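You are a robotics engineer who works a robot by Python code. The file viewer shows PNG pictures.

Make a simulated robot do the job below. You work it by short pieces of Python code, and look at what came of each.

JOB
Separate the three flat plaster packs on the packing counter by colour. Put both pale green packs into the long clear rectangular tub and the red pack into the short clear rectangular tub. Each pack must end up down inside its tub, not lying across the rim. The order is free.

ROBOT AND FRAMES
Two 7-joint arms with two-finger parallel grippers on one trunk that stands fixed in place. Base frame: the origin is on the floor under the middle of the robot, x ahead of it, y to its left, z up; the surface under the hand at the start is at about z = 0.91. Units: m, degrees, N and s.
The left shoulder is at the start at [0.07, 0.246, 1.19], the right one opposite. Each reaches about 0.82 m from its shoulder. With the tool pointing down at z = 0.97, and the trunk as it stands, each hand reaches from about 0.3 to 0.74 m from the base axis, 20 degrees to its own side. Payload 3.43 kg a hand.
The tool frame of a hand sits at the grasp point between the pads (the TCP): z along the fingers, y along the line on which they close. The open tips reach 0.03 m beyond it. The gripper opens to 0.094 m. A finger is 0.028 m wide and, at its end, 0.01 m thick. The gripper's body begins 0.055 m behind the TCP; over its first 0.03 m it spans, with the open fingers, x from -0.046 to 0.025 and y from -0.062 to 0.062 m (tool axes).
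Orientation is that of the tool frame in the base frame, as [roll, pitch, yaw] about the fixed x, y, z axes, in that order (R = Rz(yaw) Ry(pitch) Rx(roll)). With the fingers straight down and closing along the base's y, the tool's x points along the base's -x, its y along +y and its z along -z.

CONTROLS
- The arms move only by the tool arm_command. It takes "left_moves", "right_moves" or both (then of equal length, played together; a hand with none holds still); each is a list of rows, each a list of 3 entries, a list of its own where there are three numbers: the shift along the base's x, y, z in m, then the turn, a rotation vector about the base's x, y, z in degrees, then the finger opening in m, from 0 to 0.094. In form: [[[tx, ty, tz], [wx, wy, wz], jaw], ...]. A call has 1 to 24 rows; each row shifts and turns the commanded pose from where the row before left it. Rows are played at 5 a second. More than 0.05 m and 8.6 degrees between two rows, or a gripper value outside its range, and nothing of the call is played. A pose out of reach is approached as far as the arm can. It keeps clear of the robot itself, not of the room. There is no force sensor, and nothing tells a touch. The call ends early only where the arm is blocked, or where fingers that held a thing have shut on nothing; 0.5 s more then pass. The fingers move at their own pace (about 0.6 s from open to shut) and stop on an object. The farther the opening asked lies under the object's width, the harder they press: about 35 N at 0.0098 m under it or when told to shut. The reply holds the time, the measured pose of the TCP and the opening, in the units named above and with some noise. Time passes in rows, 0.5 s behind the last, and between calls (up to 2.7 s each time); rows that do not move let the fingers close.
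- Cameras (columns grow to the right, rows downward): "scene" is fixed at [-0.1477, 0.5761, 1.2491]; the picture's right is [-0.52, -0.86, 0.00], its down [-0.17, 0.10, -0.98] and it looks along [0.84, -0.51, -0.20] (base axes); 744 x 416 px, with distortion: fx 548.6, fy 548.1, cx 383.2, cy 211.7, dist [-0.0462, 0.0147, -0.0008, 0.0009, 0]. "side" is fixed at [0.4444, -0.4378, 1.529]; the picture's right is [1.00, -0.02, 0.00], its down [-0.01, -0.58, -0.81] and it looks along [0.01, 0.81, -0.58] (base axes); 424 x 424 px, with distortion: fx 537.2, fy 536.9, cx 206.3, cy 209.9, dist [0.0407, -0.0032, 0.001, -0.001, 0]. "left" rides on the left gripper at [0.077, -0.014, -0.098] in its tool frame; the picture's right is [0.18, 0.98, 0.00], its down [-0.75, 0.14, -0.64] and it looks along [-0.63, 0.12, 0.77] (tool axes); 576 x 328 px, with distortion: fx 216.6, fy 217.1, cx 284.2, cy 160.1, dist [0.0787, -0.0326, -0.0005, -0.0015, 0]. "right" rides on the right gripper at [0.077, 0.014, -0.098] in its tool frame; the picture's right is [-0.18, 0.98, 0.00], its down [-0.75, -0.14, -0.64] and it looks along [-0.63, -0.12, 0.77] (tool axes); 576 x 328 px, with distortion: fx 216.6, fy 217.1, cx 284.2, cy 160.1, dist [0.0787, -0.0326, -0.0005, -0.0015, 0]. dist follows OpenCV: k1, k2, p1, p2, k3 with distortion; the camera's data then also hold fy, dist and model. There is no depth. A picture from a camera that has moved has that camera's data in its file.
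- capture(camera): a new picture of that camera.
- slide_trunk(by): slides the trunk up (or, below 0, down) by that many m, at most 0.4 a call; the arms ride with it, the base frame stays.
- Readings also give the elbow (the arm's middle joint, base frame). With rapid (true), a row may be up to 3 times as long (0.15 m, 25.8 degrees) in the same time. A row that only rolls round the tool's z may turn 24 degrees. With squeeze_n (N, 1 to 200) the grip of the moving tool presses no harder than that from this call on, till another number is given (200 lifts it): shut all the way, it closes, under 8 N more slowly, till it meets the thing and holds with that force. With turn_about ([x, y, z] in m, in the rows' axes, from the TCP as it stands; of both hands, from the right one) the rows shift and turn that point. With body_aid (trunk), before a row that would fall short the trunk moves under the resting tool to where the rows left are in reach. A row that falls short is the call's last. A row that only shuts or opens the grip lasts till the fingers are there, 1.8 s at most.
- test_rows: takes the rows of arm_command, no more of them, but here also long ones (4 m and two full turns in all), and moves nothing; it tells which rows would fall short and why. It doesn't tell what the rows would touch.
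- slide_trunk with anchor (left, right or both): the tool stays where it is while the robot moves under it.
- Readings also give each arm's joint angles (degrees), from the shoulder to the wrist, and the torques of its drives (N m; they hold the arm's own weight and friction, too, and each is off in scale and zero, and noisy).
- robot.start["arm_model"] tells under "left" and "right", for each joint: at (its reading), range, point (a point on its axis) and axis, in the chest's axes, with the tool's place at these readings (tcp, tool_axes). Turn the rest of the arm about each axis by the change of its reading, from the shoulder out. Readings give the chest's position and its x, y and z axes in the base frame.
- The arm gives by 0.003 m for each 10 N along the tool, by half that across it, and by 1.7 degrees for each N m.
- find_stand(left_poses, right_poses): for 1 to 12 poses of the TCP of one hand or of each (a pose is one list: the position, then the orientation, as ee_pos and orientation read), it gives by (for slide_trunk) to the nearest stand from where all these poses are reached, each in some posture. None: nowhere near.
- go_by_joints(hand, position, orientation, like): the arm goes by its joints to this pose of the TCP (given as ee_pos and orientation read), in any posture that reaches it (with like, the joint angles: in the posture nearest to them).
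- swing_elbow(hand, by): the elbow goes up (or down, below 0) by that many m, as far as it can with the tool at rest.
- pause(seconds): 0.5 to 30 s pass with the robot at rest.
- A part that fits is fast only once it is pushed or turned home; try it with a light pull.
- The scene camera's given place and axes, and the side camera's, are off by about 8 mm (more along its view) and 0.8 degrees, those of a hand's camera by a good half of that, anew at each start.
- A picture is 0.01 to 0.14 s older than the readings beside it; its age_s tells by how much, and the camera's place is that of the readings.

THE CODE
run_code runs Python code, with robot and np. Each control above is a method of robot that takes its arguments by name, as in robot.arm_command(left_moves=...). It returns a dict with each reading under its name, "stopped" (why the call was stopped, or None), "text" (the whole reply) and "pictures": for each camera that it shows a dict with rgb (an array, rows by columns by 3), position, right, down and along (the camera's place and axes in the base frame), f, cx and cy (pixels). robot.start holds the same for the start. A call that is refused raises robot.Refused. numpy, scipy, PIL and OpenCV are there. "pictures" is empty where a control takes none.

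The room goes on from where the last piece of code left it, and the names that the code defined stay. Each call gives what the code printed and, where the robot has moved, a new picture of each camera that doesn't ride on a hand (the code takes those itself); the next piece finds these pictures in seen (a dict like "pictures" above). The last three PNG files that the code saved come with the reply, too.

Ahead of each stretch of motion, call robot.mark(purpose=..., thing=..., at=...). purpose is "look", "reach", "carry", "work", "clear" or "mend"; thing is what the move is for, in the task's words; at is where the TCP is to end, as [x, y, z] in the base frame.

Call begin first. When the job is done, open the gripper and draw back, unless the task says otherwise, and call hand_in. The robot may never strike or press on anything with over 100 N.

Request:
begin()

```text
The code runs in /workdir/runs/start0.
t: 0.0
left_ee_pos: [0.4604, 0.3992, 1.2057]
left_orientation: [-179.9, 0.0, -179.9]
left_opening: 0.0941
left_joint angles: [162.2, -8.0, -32.4, 94.9, 42.7, -88.7, -8.1]
left_joint torques: [12.22, -2.46, -3.53, -8.49, -0.02, -0.05, -0.05]
left_elbow: [0.1834, 0.2237, 1.4599]
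right_ee_pos: [0.4245, -0.0146, 1.202]
right_orientation: [-179.9, 0.1, 180.0]
right_opening: 0.094
right_joint angles: [107.9, 20.6, 103.2, 94.6, 57.4, 137.0, -152.8]
right_joint torques: [14.85, -0.39, 7.13, -3.26, 0.01, 0.14, 0.01]
right_elbow: [0.3388, -0.319, 1.2826]
trunk travel left (down, up): [-0.77, 0.07]
chest position: [0.0004, 0.0002, 1.1898]
chest axes: [[1.0, 0.0004, -0.0001], [-0.0004, 1.0, -0.0001], [0.0001, 0.0001, 1.0]]
at 0 s; pictures: scene, side
```

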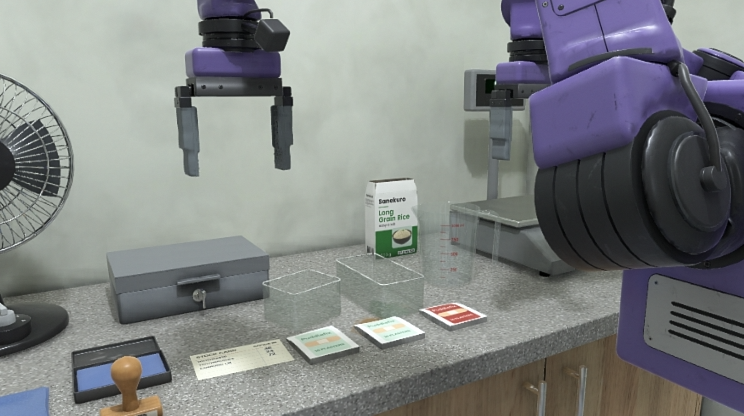

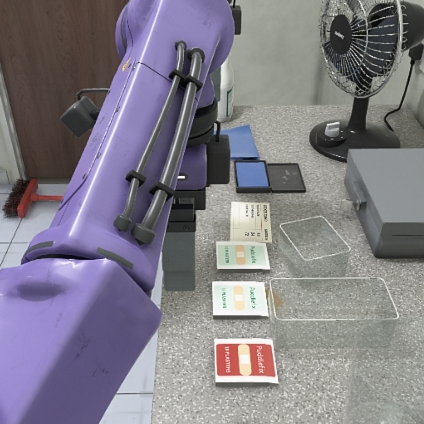

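```python
from PIL import Image
import cv2
print(robot.start.keys())
P={}
for c in ['scene','side','left','right']:
    r=robot.capture(camera=c)
    P[c]=r['pictures'][c]
    print(c,{k:v for k,v in P[c].items() if k!='rgb'})
def sv(p,name,s=2,box=None):
    im=Image.fromarray(np.asarray(p['rgb']).astype(np.uint8))
    if box: im=im.crop(box)
    im=im.resize((int(im.width*s),int(im.height*s)),Image.LANCZOS); im.save(name)
sv(P['left'],'l.png',2.5); sv(P['right'],'r.png',2.5); sv(P['side'],'s.png',4,(190,190,424,424))
print(robot.start['arm_model'])
```

```text
dict_keys(['stopped', 'text', 't', 'left_ee_pos', 'left_orientation', 'left_opening', 'left_joint angles', 'left_joint torques', 'left_elbow', 'right_ee_pos', 'right_orientation', 'right_opening', 'right_joint angles', 'right_joint torques', 'right_elbow', 'trunk travel left (down, up)', 'chest position', 'chest axes', 'pictures', 'arm_model'])
scene {'position': array([-0.1477,  0.5761,  1.2491]), 'right': array([-0.5167, -0.8562,  0.    ]), 'down': array([-0.1683,  0.1016, -0.9805]), 'along': array([ 0.8395, -0.5066, -0.1966]), 'f': 548.6, 'cx': 383.2, 'cy': 211.7, 'fy': 548.1, 'dist': array([-0.0462,  0.0147, -0.0008,  0.0009,  0.    ]), 'model': 'radial', 'age_s': 0.098}
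side {'position': array([ 0.4444, -0.4378,  1.529 ]), 'right': array([ 0.9998, -0.0178,  0.    ]), 'down': array([-0.0103, -0.5797, -0.8147]), 'along': array([ 0.0145,  0.8146, -0.5798]), 'f': 537.2, 'cx': 206.3, 'cy': 209.9, 'fy': 536.9, 'dist': array([ 0.0407, -0.0032,  0.001 , -0.001 ,  0.    ]), 'model': 'radial', 'age_s': 0.1}
left {'position': array([0.3818, 0.3863, 1.3043]), 'right': array([-1.862e-01,  9.825e-01, -2.000e-04]), 'down': array([0.753 , 0.1429, 0.6423]), 'along': array([ 0.6311,  0.1194, -0.7664]), 'f': 216.6, 'cx': 284.2, 'cy': 160.1, 'fy': 217.1, 'dist': array([ 0.0787, -0.0326, -0.0005, -0.0015,  0.    ]), 'model': 'radial', 'age_s': 0.094}
right {'position': array([ 0.3466, -0.0031,  1.2996]), 'right': array([1.834e-01, 9.830e-01, 4.000e-04]), 'down': array([ 0.7542, -0.1409,  0.6413]), 'along': array([ 0.6306, -0.1173, -0.7672]), 'f': 216.6, 'cx': 284.2, 'cy': 160.1, 'fy': 217.1, 'dist': array([ 0.0787, -0.0326, -0.0005, -0.0015,  0.    ]), 'model': 'radial', 'age_s': 0.097}
{'left': {'at': [162.19, -8.01, -32.44, 94.91, 42.69, -88.67, -8.09], 'range': [[-66.0, 170.0], [-23.0, 147.0], [-147.0, 147.0], [2.0, 144.0], [-164.0, 164.0], [-164.0, 164.0], [-172.0, 172.0]], 'point': [[0.0698, 0.177, 0.0001], [0.0698, 0.2462, 0.0001], [0.0961, 0.2341, 0.082], [0.182, 0.2216, 0.2675], [0.2784, 0.2767, 0.2664], [0.4598, 0.3998, 0.2057], [0.4598, 0.3998, 0.1507]], 'axis': [[0.0, -1.0, -0.0001], [-0.9521, 0.0, 0.3057], [-0.3027, 0.1394, -0.9428], [-0.4747, 0.8357, 0.276], [-0.7975, -0.5411, 0.2668], [0.1219, -0.8574, 0.4999], [-0.0006, -0.0004, 1.0]], 'slides': [False, False, False, False, False, False, False], 'tcp': [0.4599, 0.3999, 0.0157], 'tool_axes': [[-1.0, -0.0005, -0.0006], [-0.0005, 1.0, 0.0004], [0.0006, 0.0004, -1.0]]}, 'right': {'at': [107.92, 20.57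, 103.21, 94.64, 57.42, 136.98, -152.79], 'range': [[-66.0, 170.0], [-23.0, 147.0], [-147.0, 147.0], [2.0, 144.0], [-164.0, 164.0], [-164.0, 164.0], [-172.0, 172.0]], 'point': [[0.0698, -0.1772, 0.0001], [0.0698, -0.2464, 0.0001], [0.1472, -0.2769, 0.0251], [0.3353, -0.3211, 0.0931], [0.3818, -0.229, 0.1343], [0.4232, -0.0159, 0.2022], [0.4232, -0.0159, 0.1472]], 'axis': [[0.0, -1.0, -0.0001], [0.3078, 0.0001, -0.9514], [0.8908, -0.3514, 0.2882], [-0.3761, -0.214, 0.9015], [0.1824, 0.9369, 0.2984], [-0.3963, 0.7702, -0.4998], [-0.0002, 0.0004, -1.0]], 'slides': [False, False, False, False, False, False, False], 'tcp': [0.4232, -0.0159, 0.0122], 'tool_axes': [[-1.0, -0.0003, 0.0002], [-0.0003, 1.0, 0.0004], [-0.0002, 0.0004, -1.0]]}}
at 0 s; pictures: l.png, r.png, s.png
```

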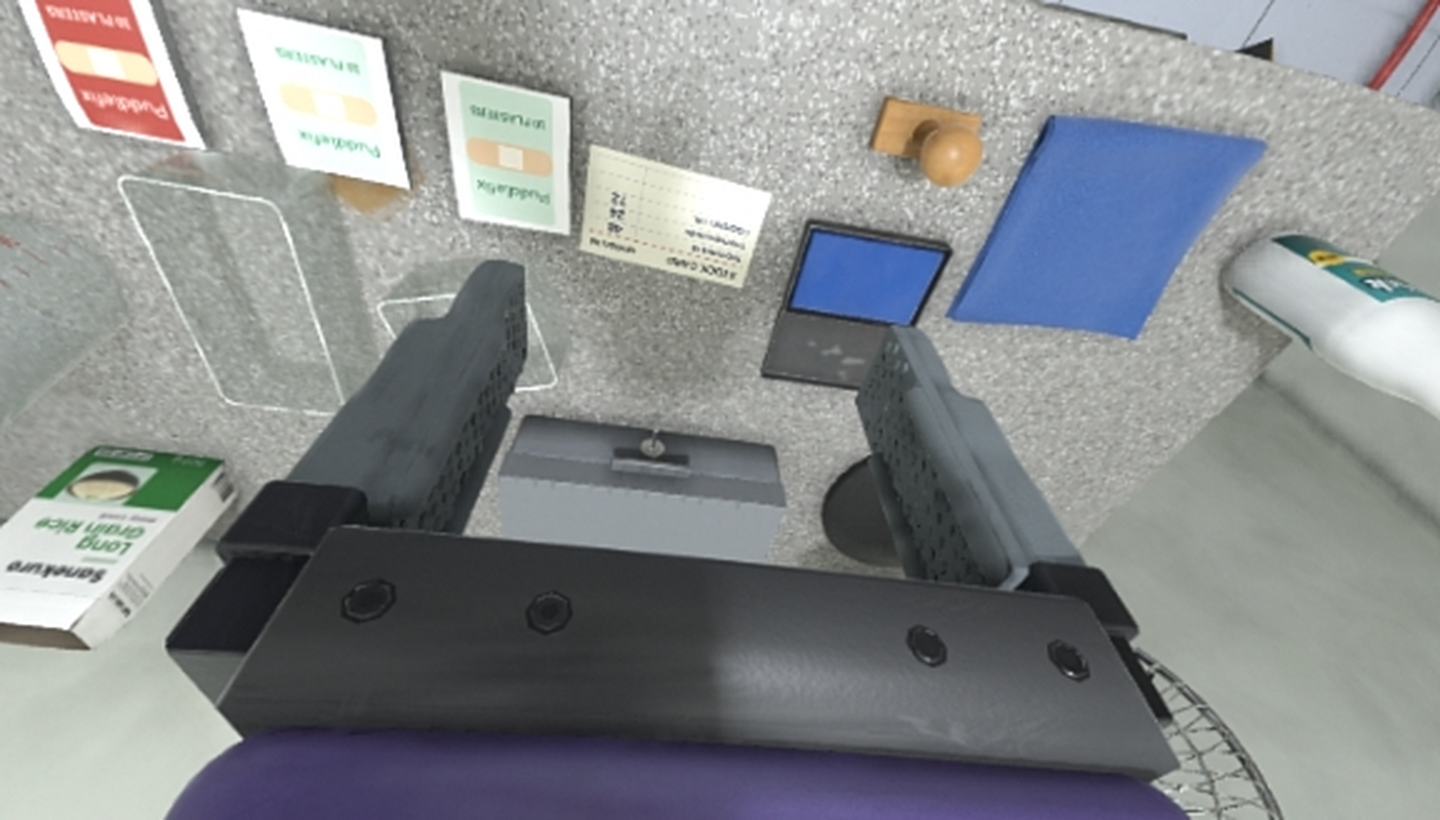

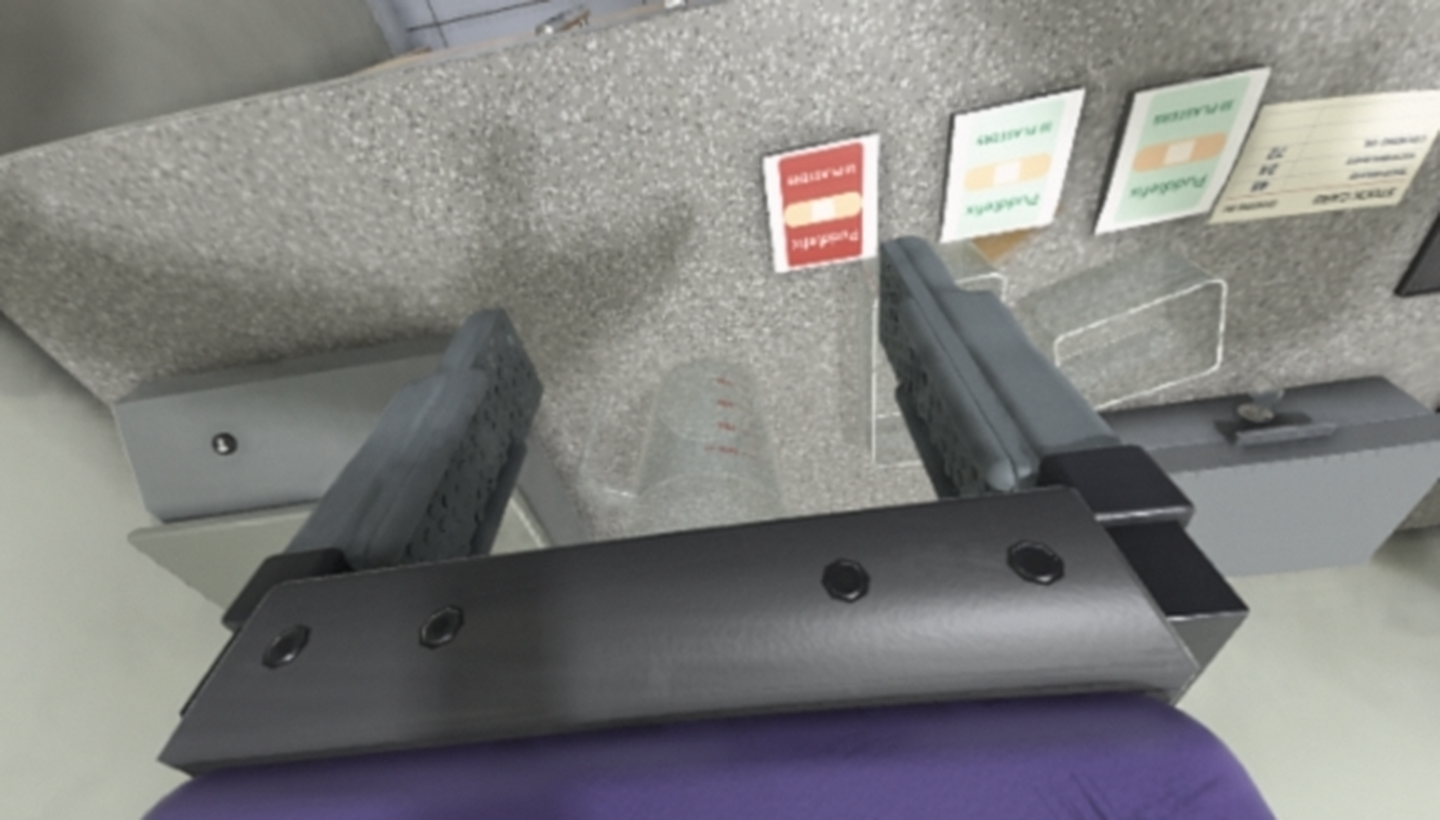

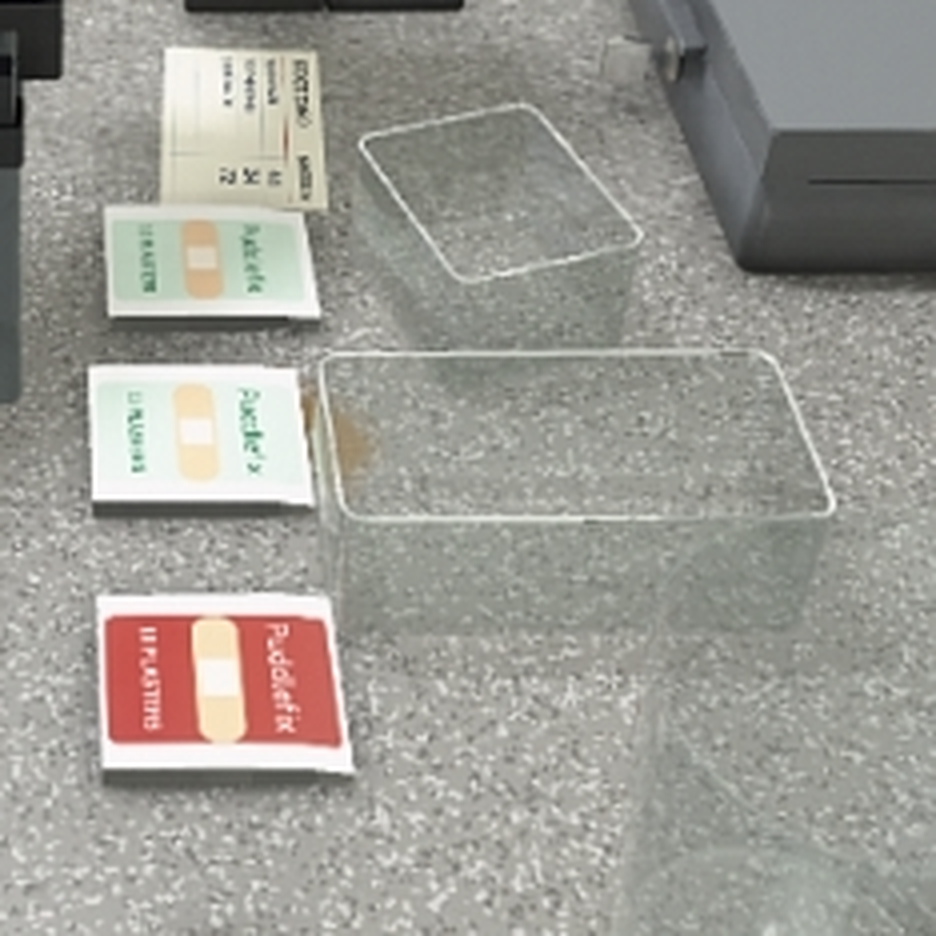

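```python
def avg(c,n=6):
    a=[];
    for i in range(n):
        p=robot.capture(camera=c)['pictures'][c]; a.append(np.asarray(p['rgb']).astype(float))
    p=dict(p); p['rgb']=np.mean(a,0); return p
for c in P: P[c]=avg(c)
sv(P['scene'],'sc.png',6,(250,230,500,380)); sv(P['left'],'l.png',6,(0,0,250,180)); sv(P['right'],'r.png',6,(290,10,540,200))
```

```text
at 0 s; pictures: sc.png, l.png, r.png
```

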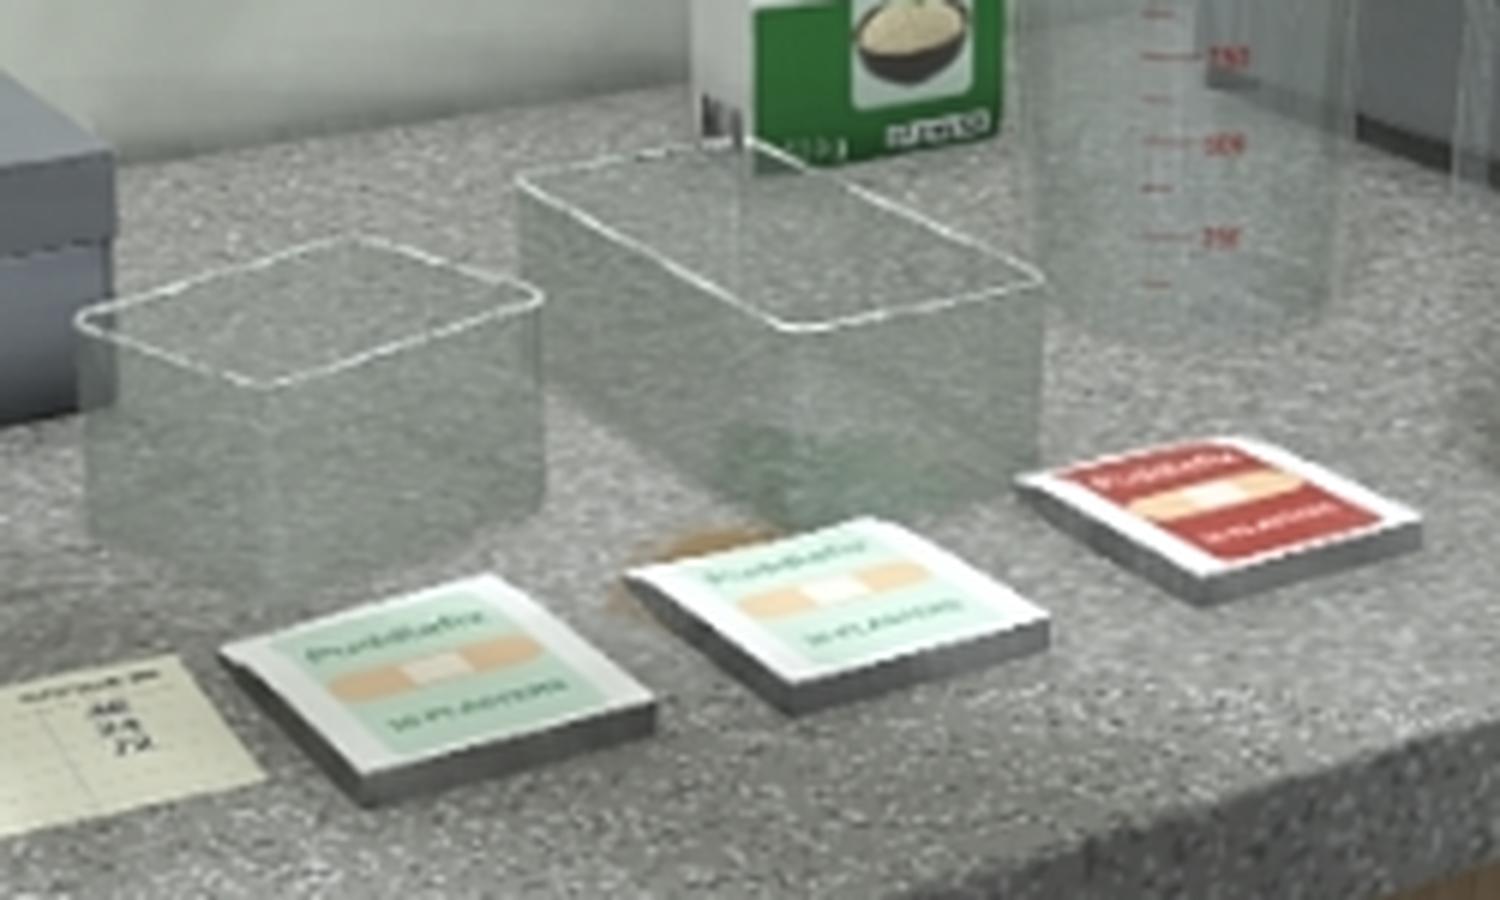

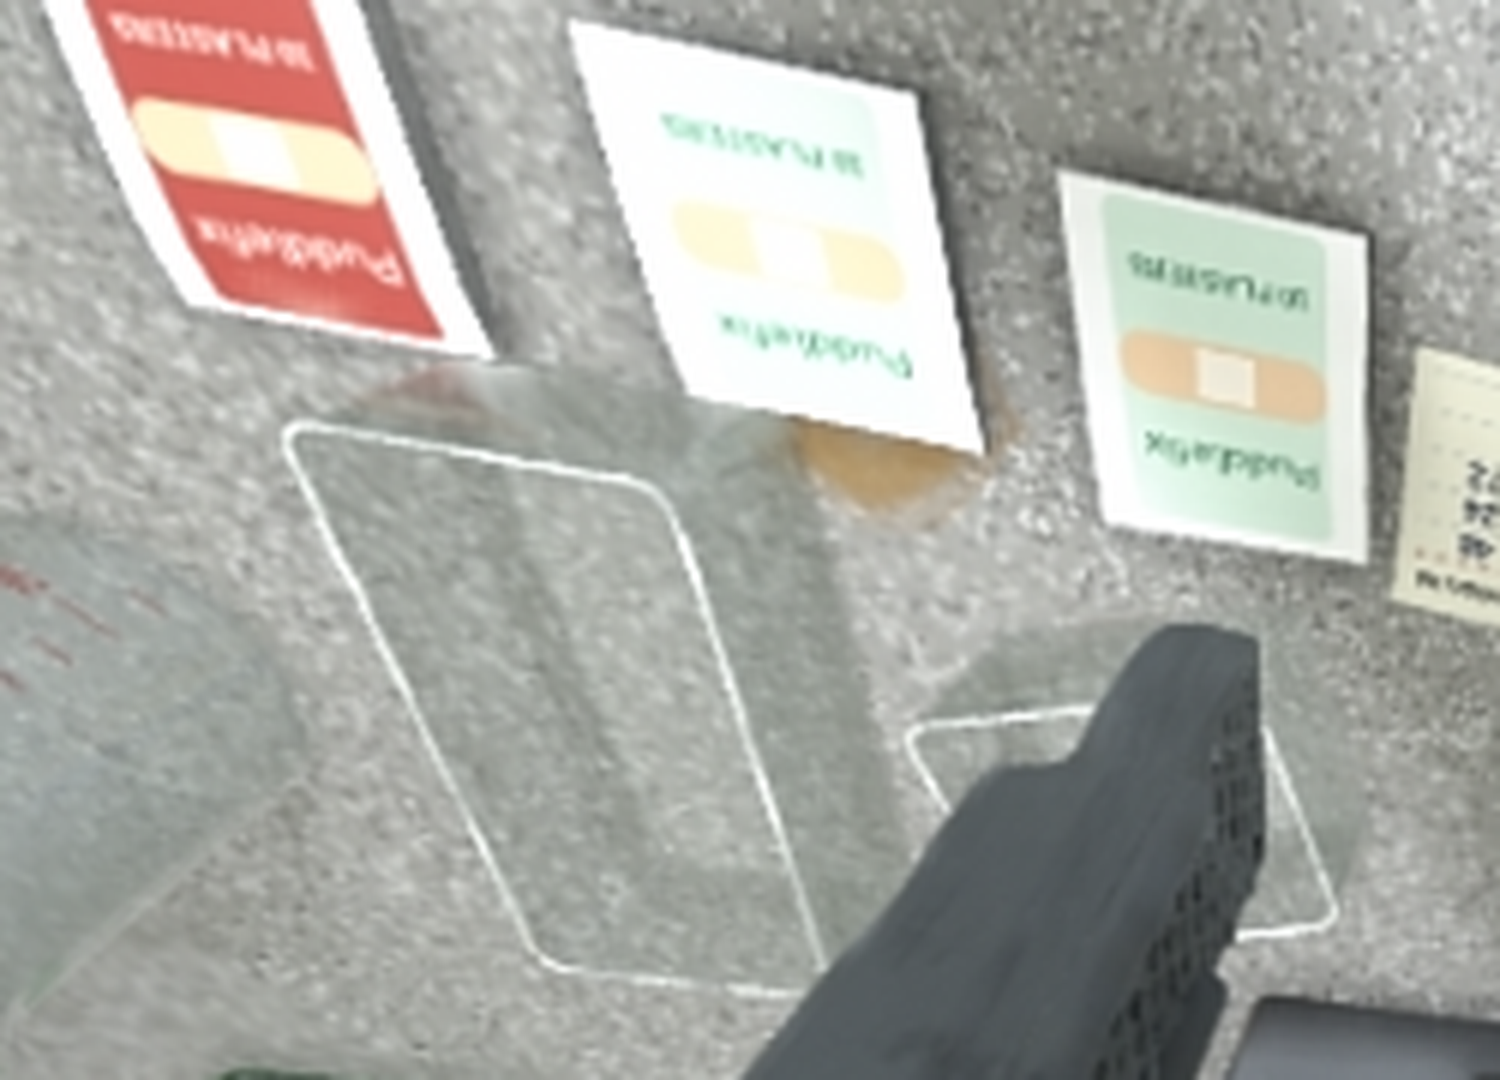

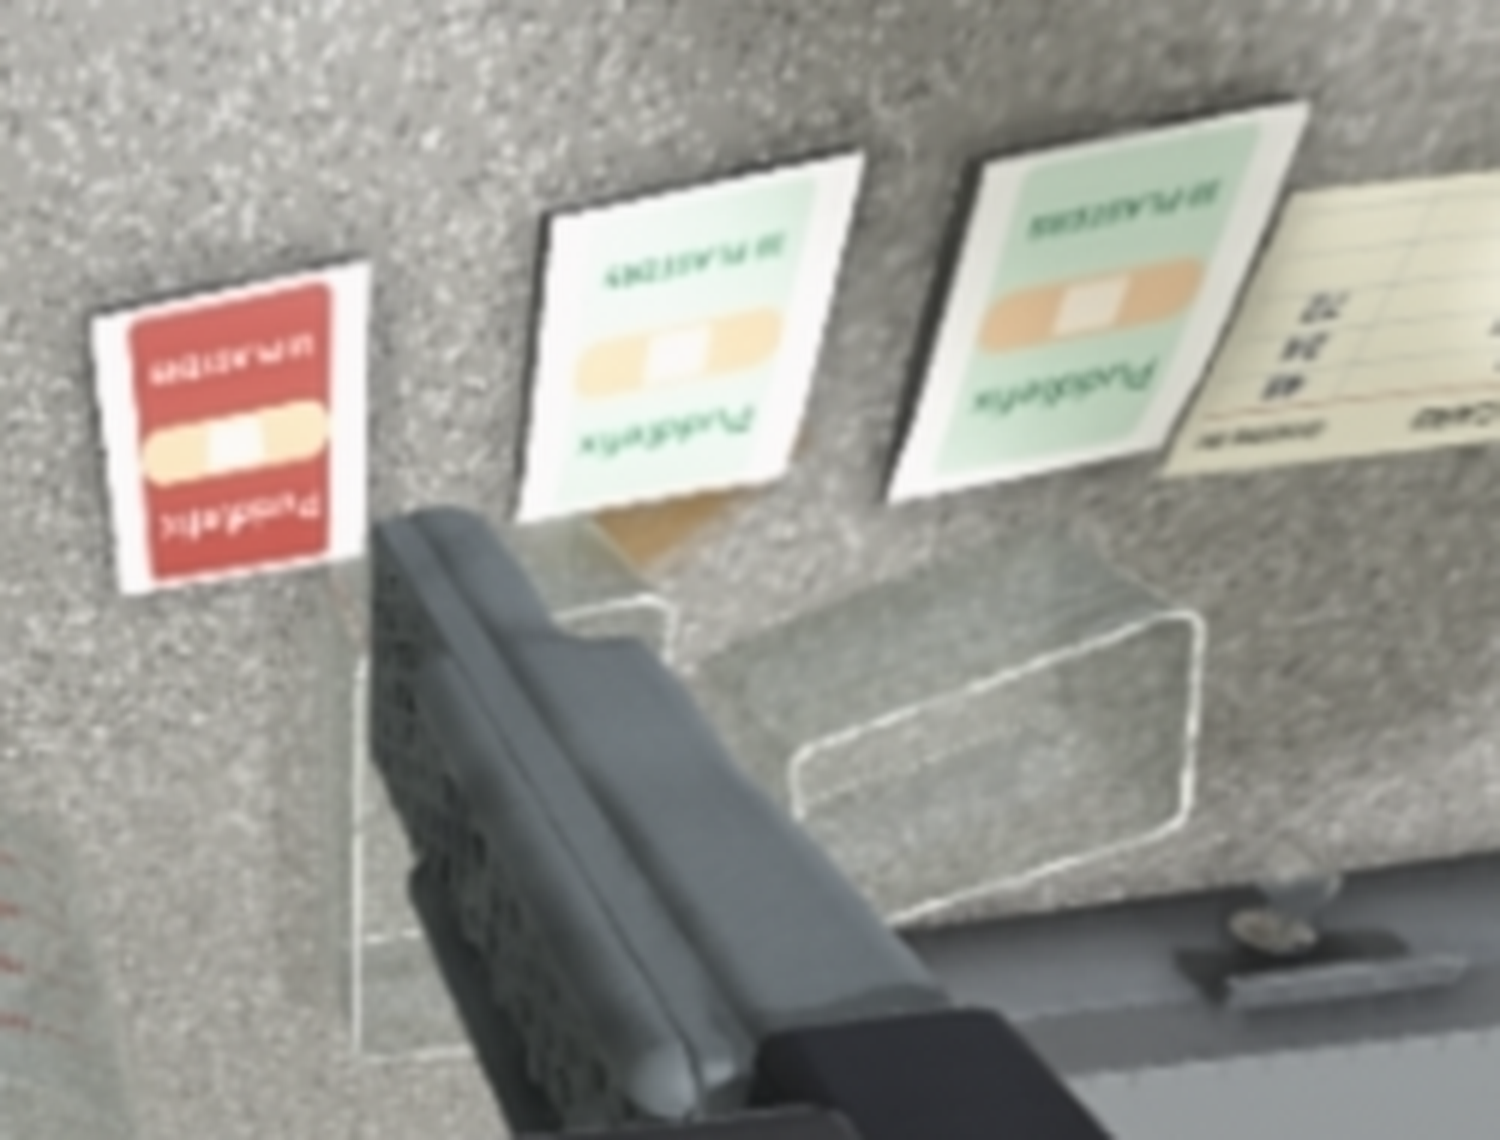

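```python
sv(P['side'],'s.png',6,(200,190,424,400)); sv(P['scene'],'sc.png',2.2); sv(P['side'],'s2.png',3)
```

```text
at 0 s; pictures: s.png, sc.png, s2.png
```

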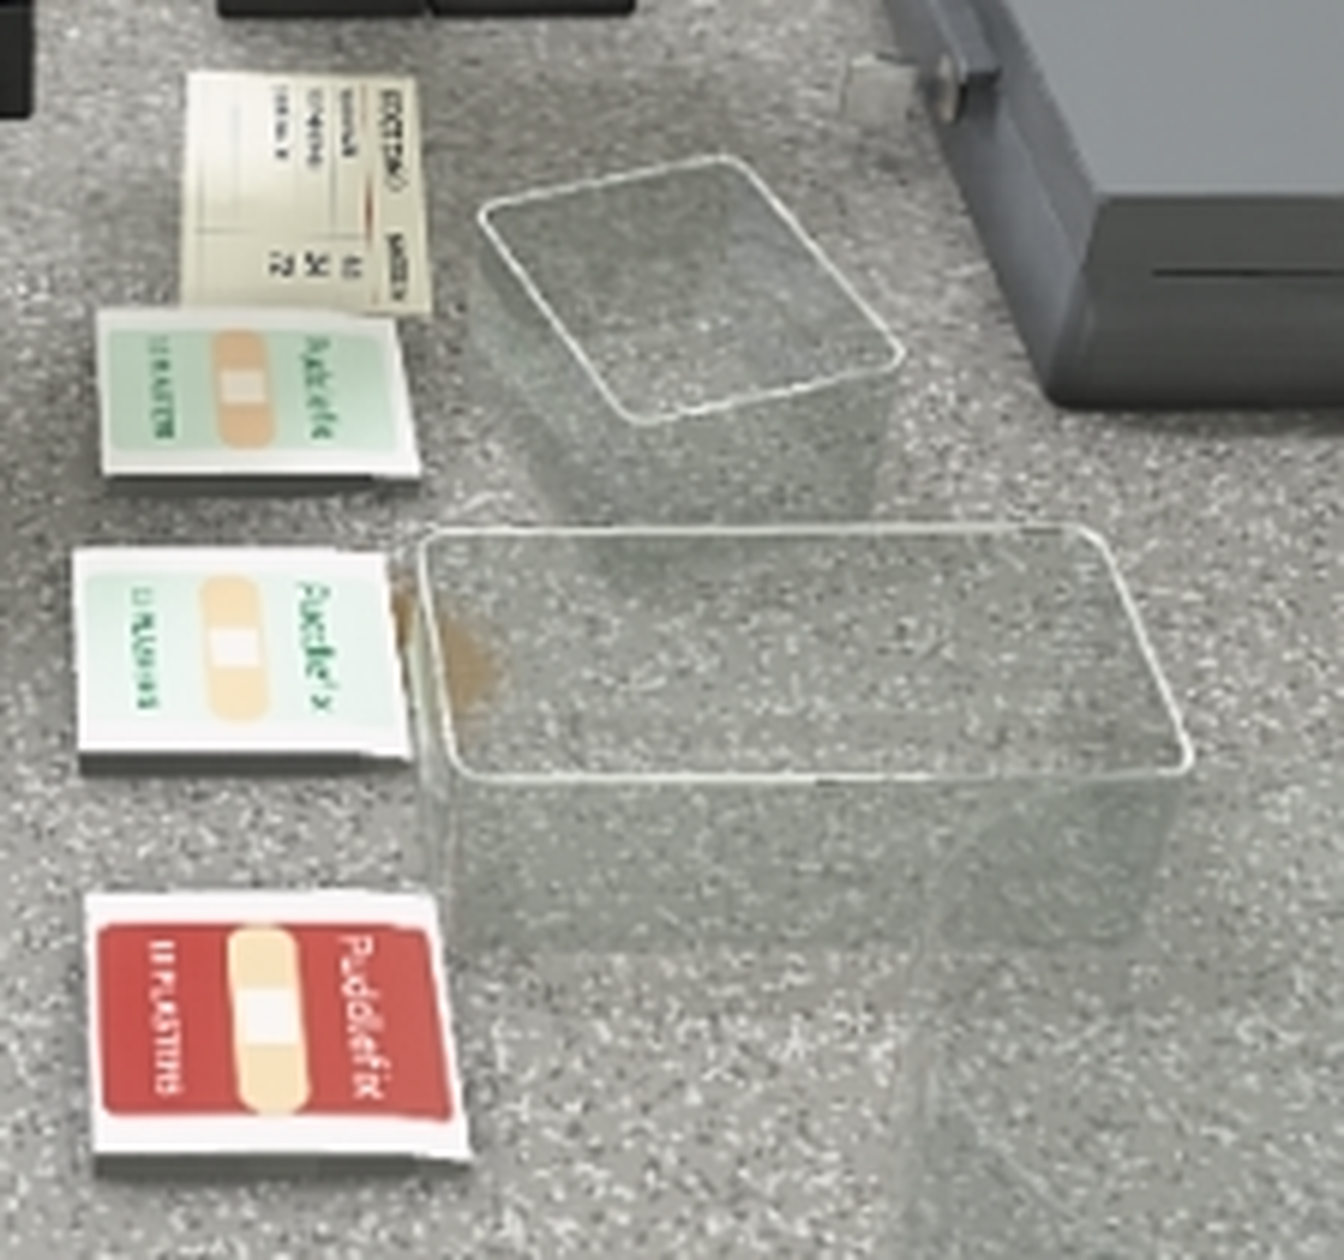

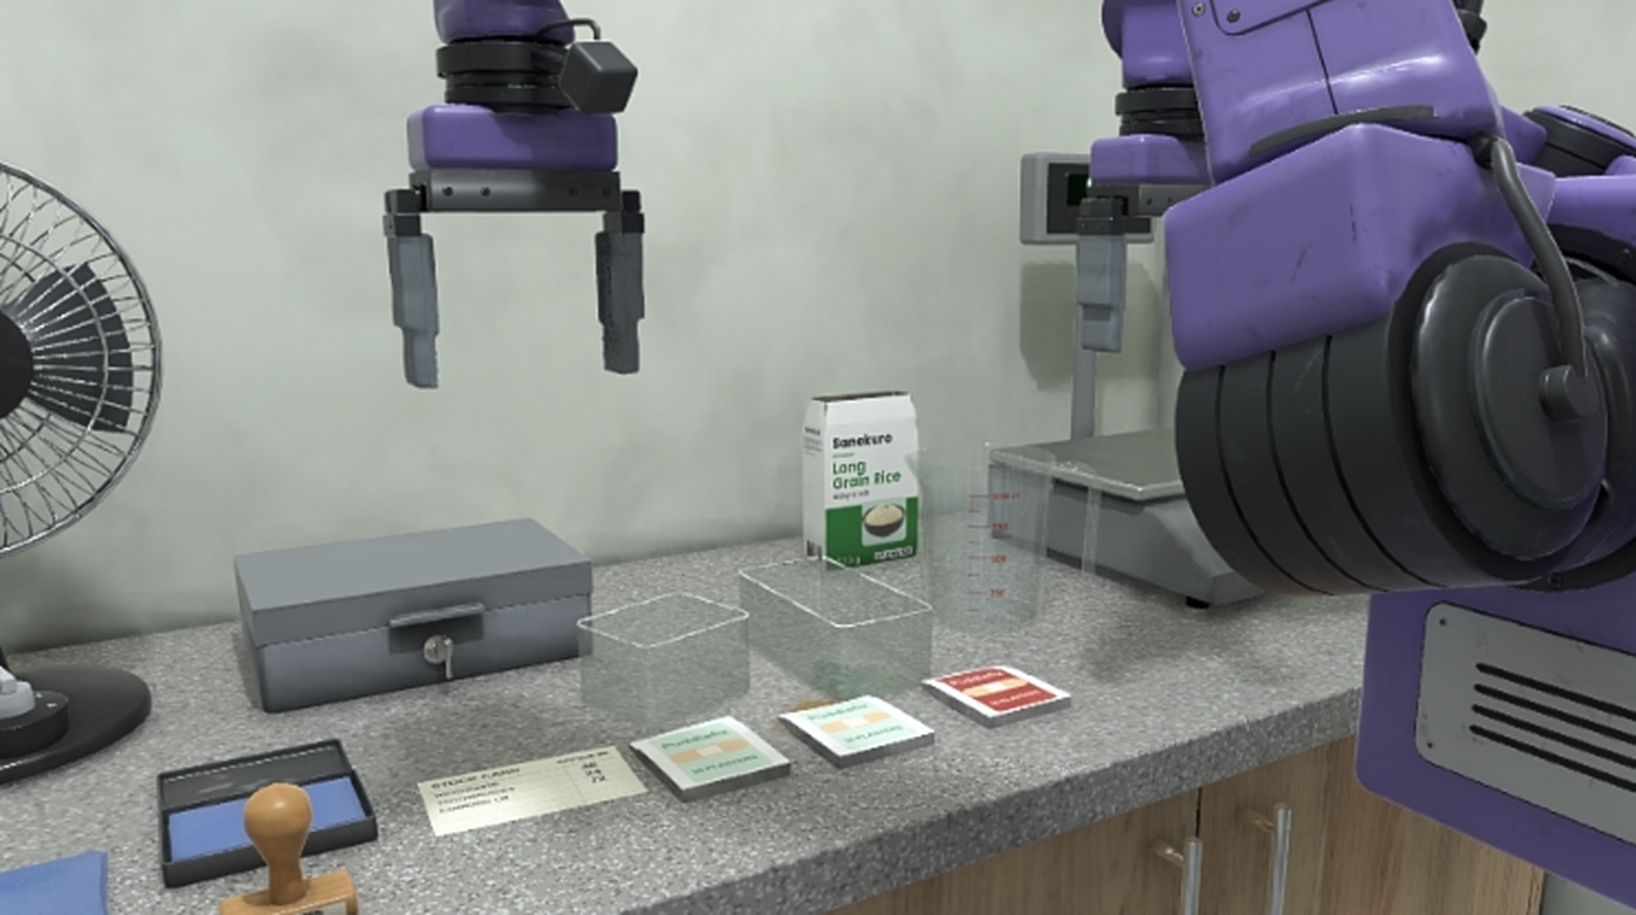

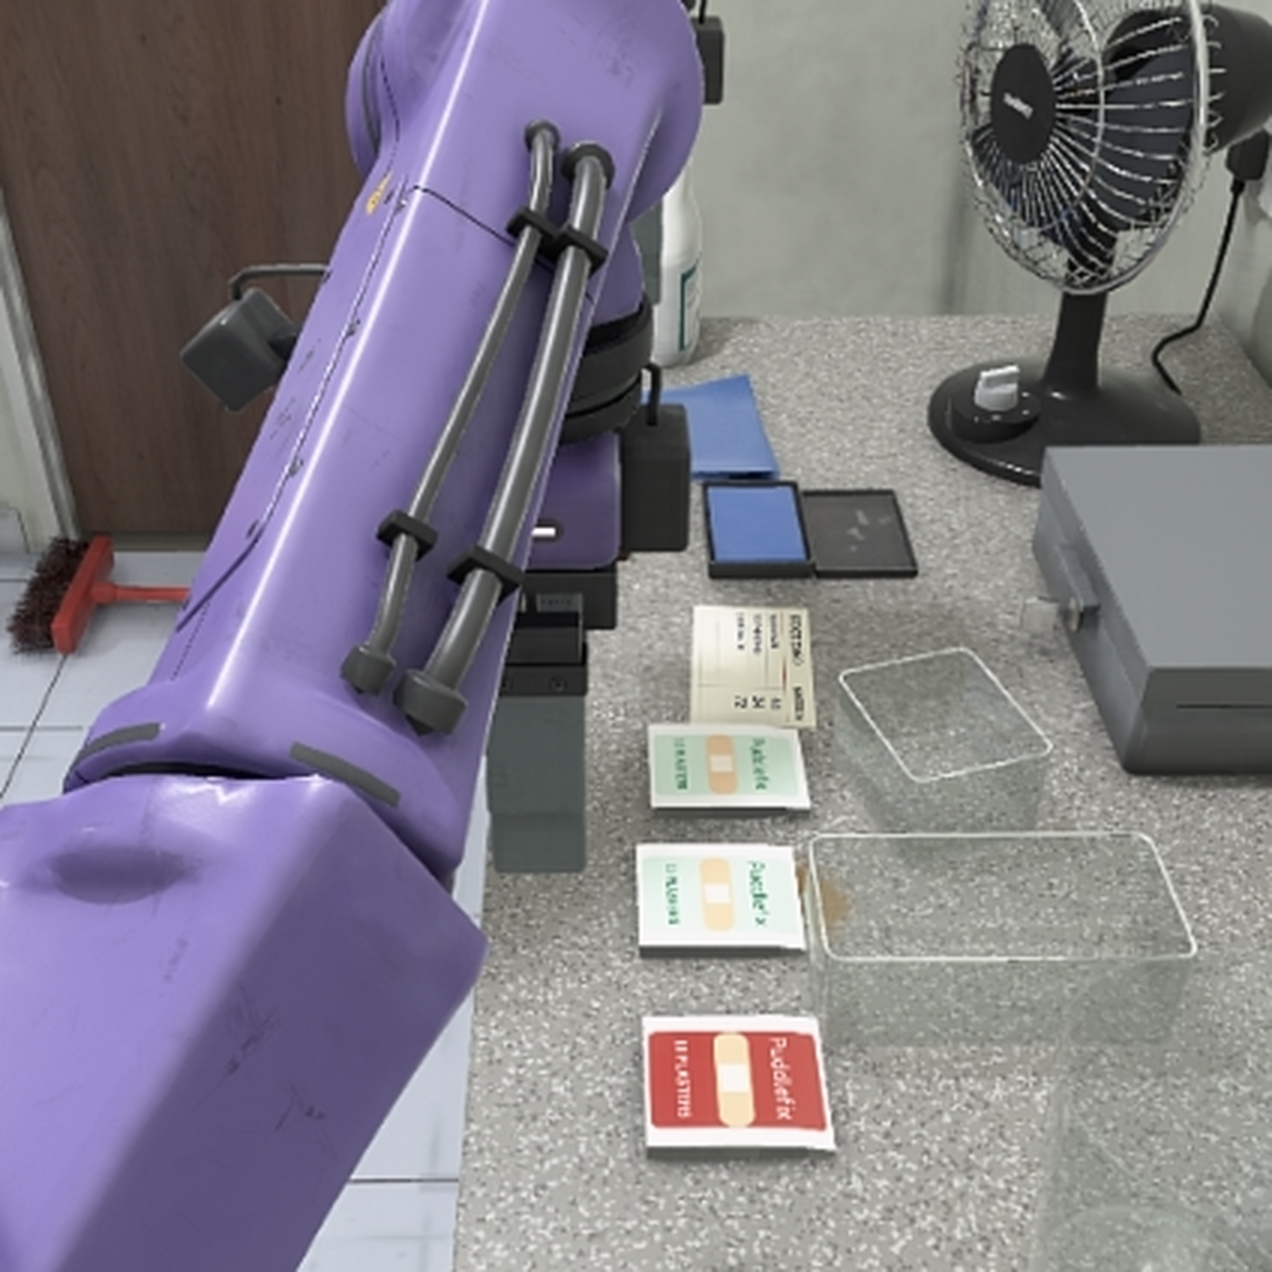

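```python
from scipy.optimize import least_squares
from scipy.spatial.transform import Rotation as Rot
np.set_printoptions(precision=4,suppress=True,linewidth=150)
def camR(p): 
    R=np.array([p['right'],p['down'],p['along']]); u,s,v=np.linalg.svd(R); return u@v
def Kof(p): return np.array([[p['f'],0,p['cx']],[0,p['fy'],p['cy']],[0,0,1.]])
def pose(p,d=None):
    R=camR(p); t=np.array(p['position'],float)
    if d is not None:
        t=t+R.T@d[:3]; R=Rot.from_rotvec(d[3:]).as_matrix()@R
    return R,t
def proj(p,X,d=None):
    R,t=pose(p,d); Xc=(np.atleast_2d(X)-t)@R.T
    return cv2.projectPoints(Xc,np.zeros(3),np.zeros(3),Kof(p),np.array(p['dist']))[0].reshape(-1,2)
def ray(p,uv,d=None):
    R,t=pose(p,d); n=cv2.undistortPointsIter(np.array(uv,float).reshape(-1,1,2),Kof(p),np.array(p['dist']),None,None,(3,50,1e-9)).reshape(-1,2)
    return t,np.c_[n,np.ones(len(n))]@R
def onz(p,uv,z,d=None):
    t,v=ray(p,uv,d); return t+v*((z-t[2])/v[:,2:3])
org={'scene':(250,230),'side':(200,190),'left':(0,0),'right':(290,10)}
def px(c,q): return np.array(q,float)/6+np.array(org[c])-0.5
obs={'scene':dict(Anl=(362,775),Anr=(656,700),Afl=(219,652),Ac=(435,667),Anlb=(364,808),Anrb=(656,733),Bnl=(792,684),Bnr=(1049,617),Bfl=(624,574),Bc=(833,589),Bnlb=(793,717),Bnrb=(1049,648),Rnl=(1201,577),Rnr=(1422,519),Rfl=(1016,482),Rc=(1215,493),Rnlb=(1201,607),Rnrb=(1422,546),Cfr=(177,654),Cnr=(268,778)),
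'side':dict(Anl=(97,310),Anr=(103,474),Afr=(421,476),Afl=(394,314),Ac=(241,386),Anrb=(104,494),Bnl=(73,549),Bnr=(79,751),Bfr=(411,756),Bfl=(385,554),Bc=(234,647),Bnrb=(80,773),Rnl=(85,894),Rnr=(94,1153),Rfr=(471,1160),Rfl=(434,896),Rc=(268,1016),Rnrb=(95,1175),Cnl=(188,73),Cfl=(414,77),Cfr=(432,313)),
'left':dict(Anr=(1059,171),Anl=(1368,236),Afl=(1367,563),Afr=(1106,521),Ac=(1226,377),Bnr=(570,19),Bnl=(915,95),Bfl=(985,455),Bfr=(690,394),Bc=(790,252),Rfl=(493,359),Rfr=(190,302),Rc=(254,151),Cnr=(1419,348),Cfr=(1393,599),Cnl=(771*2.4,193*2.4),Cfl=(741*2.4,287*2.4)),
'right':dict(Rnr=(92,319),Rnl=(369,261),Rfr=(123,594),Rc=(235,443),Bnr=(552,216),Bnl=(864,152),Bfr=(518,523),Bfl=(786,473),Bc=(678,353),Anr=(984,163),Anl=(1309,101),Afr=(889,501),Afl=(1160,446),Ac=(1092,304),Cfr=(1163,475))}
obs['scene']['Cfl']=((418/2.2-250)*6,(783/2.2-230)*6); obs['scene']['Cnl']=((436/2.2-250)*6,(837/2.2-230)*6)
cams=list(obs); names=sorted({k for c in obs for k in obs[c] if not k.endswith('b')})
X0=[]
for n in names:
    c=[c for c in cams[::-1] if n in obs[c]][0]; X0.append(onz(P[c],px(c,obs[c][n]),0.918)[0])
def unpack(x):
    D={c:x[6*i:6*i+6] for i,c in enumerate(cams)}; zt=x[24]; X={n:x[25+3*i:28+3*i] for i,n in enumerate(names)}
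    return D,zt,X
def res(x):
    D,zt,X=unpack(x); r=[]
    for c in cams:
        pts=np.array([X[n] if n in X else np.r_[X[n[:-1]][:2],zt] for n in obs[c]])
        r+=list(((proj(P[c],pts,D[c])-np.array([px(c,q) for q in obs[c].values()]))/0.4).ravel())
        k=1 if c in('scene','side') else 0.55
        r+=list(D[c][:3]/(0.005*k))+list(D[c][3:]/np.radians(0.5*k))
    for n in names:
        if n[0]=='C': r.append((X[n][2]-zt-0.0004)/0.0003)
    return np.array(r)
s=least_squares(res,np.r_[np.zeros(24),0.91,np.ravel(X0)],loss='soft_l1',x_scale=0.01)
D,zt,X=unpack(s.x); cov=np.linalg.inv(s.jac.T@s.jac)
print('zt',zt,np.sqrt(cov[24,24]),'rms',np.sqrt(np.mean(s.fun**2)))
for c in cams: print(c,D[c][:3],np.degrees(D[c][3:]))
for i,n in enumerate(names): print(n,X[n],np.sqrt(np.diag(cov))[25+3*i:28+3*i])
rim={'L':{'scene':[(560,203),(650,255),(740,308),(850,319),(940,299),(1000,287),(1000,257),(900,210),(800,161),(680,149),(580,166)],
'side':[(500,532),(750,529),(1020,527),(1125,590),(1170,700),(1100,774),(800,777),(520,779),(447,720),(428,590)],
'left':[(360,432),(480,455),(600,478),(690,560),(750,735),(810,920),(760,992),(620,975),(500,875),(400,680),(310,500)],
'right':[(600,605),(358,750),(357,950),(420,1056)]},
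'S':{'scene':[(130,301),(220,273),(310,246),(410,248),(500,278),(490,314),(400,345),(320,374),(200,368),(120,339)],
'side':[(530,196),(610,178),(690,160),(770,195),(820,255),(880,325),(850,376),(770,396),(690,414),(600,383),(550,312),(505,250)],
'left':[(970,722),(1060,713),(935,785),(1285,780),(1320,865),(1280,932)],
'right':[(850,735),(1000,677),(1130,626),(1198,680),(1190,780),(1130,843),(1020,880),(920,914),(795,795)]}}
def sdf(pts,q):
    cx,cy,a,hl,hw=q[:5]; d=pts[:,:2]-[cx,cy]; u=d@[np.cos(a),np.sin(a)]; v=d@[-np.sin(a),np.cos(a)]
    return np.maximum(abs(u)-hl,abs(v)-hw)
T={}
for k,q0 in (('L',[0.63,0.14,0,0.09,0.045,0.97]),('S',[0.62,0.28,1.8,0.055,0.04,0.97])):
    f=lambda q:np.concatenate([sdf(onz(P[c],[px(c,u) for u in rim[k][c]],q[5],D[c]),q) for c in cams])
    s2=least_squares(f,q0,x_scale=0.01); T[k]=s2.x; print(k,s2.x,np.degrees(s2.x[2]),np.round(s2.fun*1000,1))
```

```text
zt 0.913361913611673 0.0036851104400493664 rms 0.516215797825283
scene [ 0.003   0.0002 -0.0061] [-0.3361  0.0844 -0.3988]
side [0.0012 0.0052 0.0012] [-0.1575  0.2095  0.1053]
left [-0.0016 -0.0013 -0.    ] [ 0.0241 -0.0055 -0.5282]
right [ 0.0037  0.0031 -0.0005] [-0.0268 -0.086  -0.2551]
Ac [0.5133 0.2775 0.9226] [0.0028 0.0029 0.0037]
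Afl [0.5613 0.314  0.9174] [0.003  0.003  0.0038]
Afr [0.5614 0.2403 0.9205] [0.0029 0.0028 0.0037]
Anl [0.4726 0.3144 0.9214] [0.0027 0.0029 0.0036]
Anr [0.4725 0.2407 0.9214] [0.0027 0.0028 0.0036]
Bc [0.5044 0.1724 0.9221] [0.0027 0.0028 0.0037]
Bfl [0.5478 0.2097 0.9193] [0.0029 0.0028 0.0037]
Bfr [0.5473 0.1353 0.9191] [0.0028 0.0028 0.0037]
Bnl [0.4632 0.2097 0.9218] [0.0026 0.0027 0.0036]
Bnr [0.463  0.1358 0.9215] [0.0026 0.0028 0.0036]
Cfl [0.5821 0.4471 0.9138] [0.0033 0.0036 0.0037]
Cfr [0.5732 0.321  0.9137] [0.0031 0.0031 0.0037]
Cnl [0.5068 0.4528 0.9136] [0.003  0.0035 0.0037]
Cnr [0.4983 0.327  0.9137] [0.0028 0.003  0.0037]
Rc [0.5047 0.0517 0.9222] [0.0028 0.0029 0.0037]
Rfl [0.5473 0.0883 0.9198] [0.0029 0.0029 0.0038]
Rfr [0.5474 0.0148 0.9179] [0.0029 0.003  0.0038]
Rnl [0.4633 0.089  0.9215] [0.0027 0.0028 0.0037]
Rnr [0.4635 0.0152 0.9211] [0.0027 0.0029 0.0037]
L [ 0.6326  0.1166 -0.0079  0.0849  0.0415  0.9753] -0.45156377835513906 [-1.7 -0.1  1.9  0.3 -1.3 -1.5 -1.1 -0.1  2.1  0.9 -0.  -1.7 -0.9 -0.3 -0.3 -0.3 -0.1  0.8  1.3  0.2  0.1  0.8  0.3 -0.1  0.5  1.1  1.2 -0.8 -0.8
 -1.6 -0.6 -0.1  1.2 -0.  -0.6  1.3]
S [0.6323 0.2574 1.8814 0.0503 0.0417 0.9755] 107.79661741792087 [-0.8  0.3  0.6  2.7 -0.2 -0.5  0.2  1.6  0.3 -0.6 -1.3 -0.7 -0.1 -0.2 -0.9 -1.3  0.1  0.7  0.5  0.5 -0.2 -0.6 -0.1 -0.3 -2.8  0.7  0.8 -0.4 -1.
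 -0.2  0.6  0.7  0.1  0.3  0.8  1.6 -1.1]
at 0 s; pictures: none, as the robot has not moved
```

```python
R0=np.diag([-1.,1,-1])
def Rt(a,psi=0): return Rot.from_euler('z',psi,degrees=True).as_matrix()@Rot.from_euler('y',-a,degrees=True).as_matrix()@R0
def eul(R): return Rot.from_matrix(R).as_euler('xyz',degrees=True)
def Rof(e): return Rot.from_euler('xyz',e,degrees=True).as_matrix()
CORN=np.array([0.014,0,0.03])
def tcp(c,a,psi=0): return np.array(c)-Rt(a,psi)@CORN
def rows_of(p0,Ra,poses):
    rows=[]
    for p,R,j in poses:
        rows.append([list(map(float,p-p0)),list(map(float,Rot.from_matrix(R@Ra.T).as_rotvec(degrees=True))),float(j)]); p0,Ra=p,R
    return rows
st=robot.start
p0=np.array(st['left_ee_pos']); Ra=Rof(st['left_orientation'])
def W(c,a,psi=0,j=0.094): return (tcp(c,a,psi),Rt(a,psi),j)
for a,b in((45,-15),(40,-20)):
    seq=[W([0.475,0.277,0.95],a),W([0.485,0.277,0.914],a),W([0.49,0.25,1.0],a-15),W([0.60,0.117,1.06],b),W([0.60,0.117,0.985],b),W([0.58,0.117,1.01],b+10),W([0.47,0.172,0.95],a),W([0.475,0.172,0.914],a),W([0.48,0.16,1.0],a-15),W([0.60,0.117,1.06],b),W([0.60,0.117,0.985],b),W([0.58,0.117,1.01],b+10)]
    print(robot.test_rows(left_moves=rows_of(p0,Ra,seq))['text'])
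    seq=[W([0.475,0.277,0.95],a),W([0.47,0.052,0.95],a),W([0.475,0.052,0.914],a),W([0.48,0.12,1.0],a-15,-10),W([0.63,0.257,1.06],b,-72),W([0.63,0.257,0.985],b,-72),W([0.55,0.3,1.1],0,-60)]
    rr=[[[-0.06,-0.17,0],[0,0,0],0.094]]+[[[0,0,0],[0,0,0],0.094]]*(len(seq)-1)
    print(robot.test_rows(left_moves=rows_of(p0,Ra,seq),right_moves=rr)['text'])
# counter edge, jug
print(onz(P['side'],[(460/3,1200/3),(478/3,960/3)],zt,D['side']))
print('jug base',onz(P['right'],[(705/2.5,360/2.5),(655/2.5,400/2.5),(757/2.5,400/2.5)],zt,D['right']))
for z in(1.04,1.06,1.08): print(z,onz(P['scene'],[(905/2.2,457/2.2),(985/2.2,455/2.2)],z,D['scene']))
```

```text
left hand would fall short: row 4, 5, 6, 10, 11, 12 (row 4: joint 7 at its end (1 is at the shoulder); short by 0.051 m and 12.0 degrees; another posture of the arm reaches the last pose; with body_aid the robot looks for a place from which the rows are in reach)
left hand would fall short: row 5, 6, 7 (row 5: joint 7 at its end (1 is at the shoulder); short by 0.135 m and 50.0 degrees; another posture of the arm reaches the last pose; with body_aid the robot looks for a place from which the rows are in reach)
left hand would fall short: row 4, 5, 10, 11 (row 4: the arm is stretched; short by 0.007 m and 2.0 degrees; another posture of the arm reaches the last pose; with body_aid the robot looks for a place from which the rows are in reach)
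left hand would fall short: row 5, 6, 7 (row 5: joint 7 at its end (1 is at the shoulder); short by 0.139 m and 52.0 degrees; another posture of the arm reaches the last pose; with body_aid the robot looks for a place from which the rows are in reach)
[[ 0.3821 -0.0059  0.9134]
 [ 0.3816  0.1338  0.9134]]
jug base [[ 0.6224 -0.0546  0.9134]
 [ 0.6585 -0.1092  0.9134]
 [ 0.6765 -0.0157  0.9134]]
1.04 [[ 0.7765 -0.0517  1.04  ]
 [ 0.7434 -0.1211  1.04  ]]
1.06 [[ 0.6879  0.0081  1.06  ]
 [ 0.6579 -0.0546  1.06  ]]
1.08 [[0.5993 0.0679 1.08  ]
 [0.5724 0.0118 1.08  ]]
at 0 s; pictures: scene, side
```

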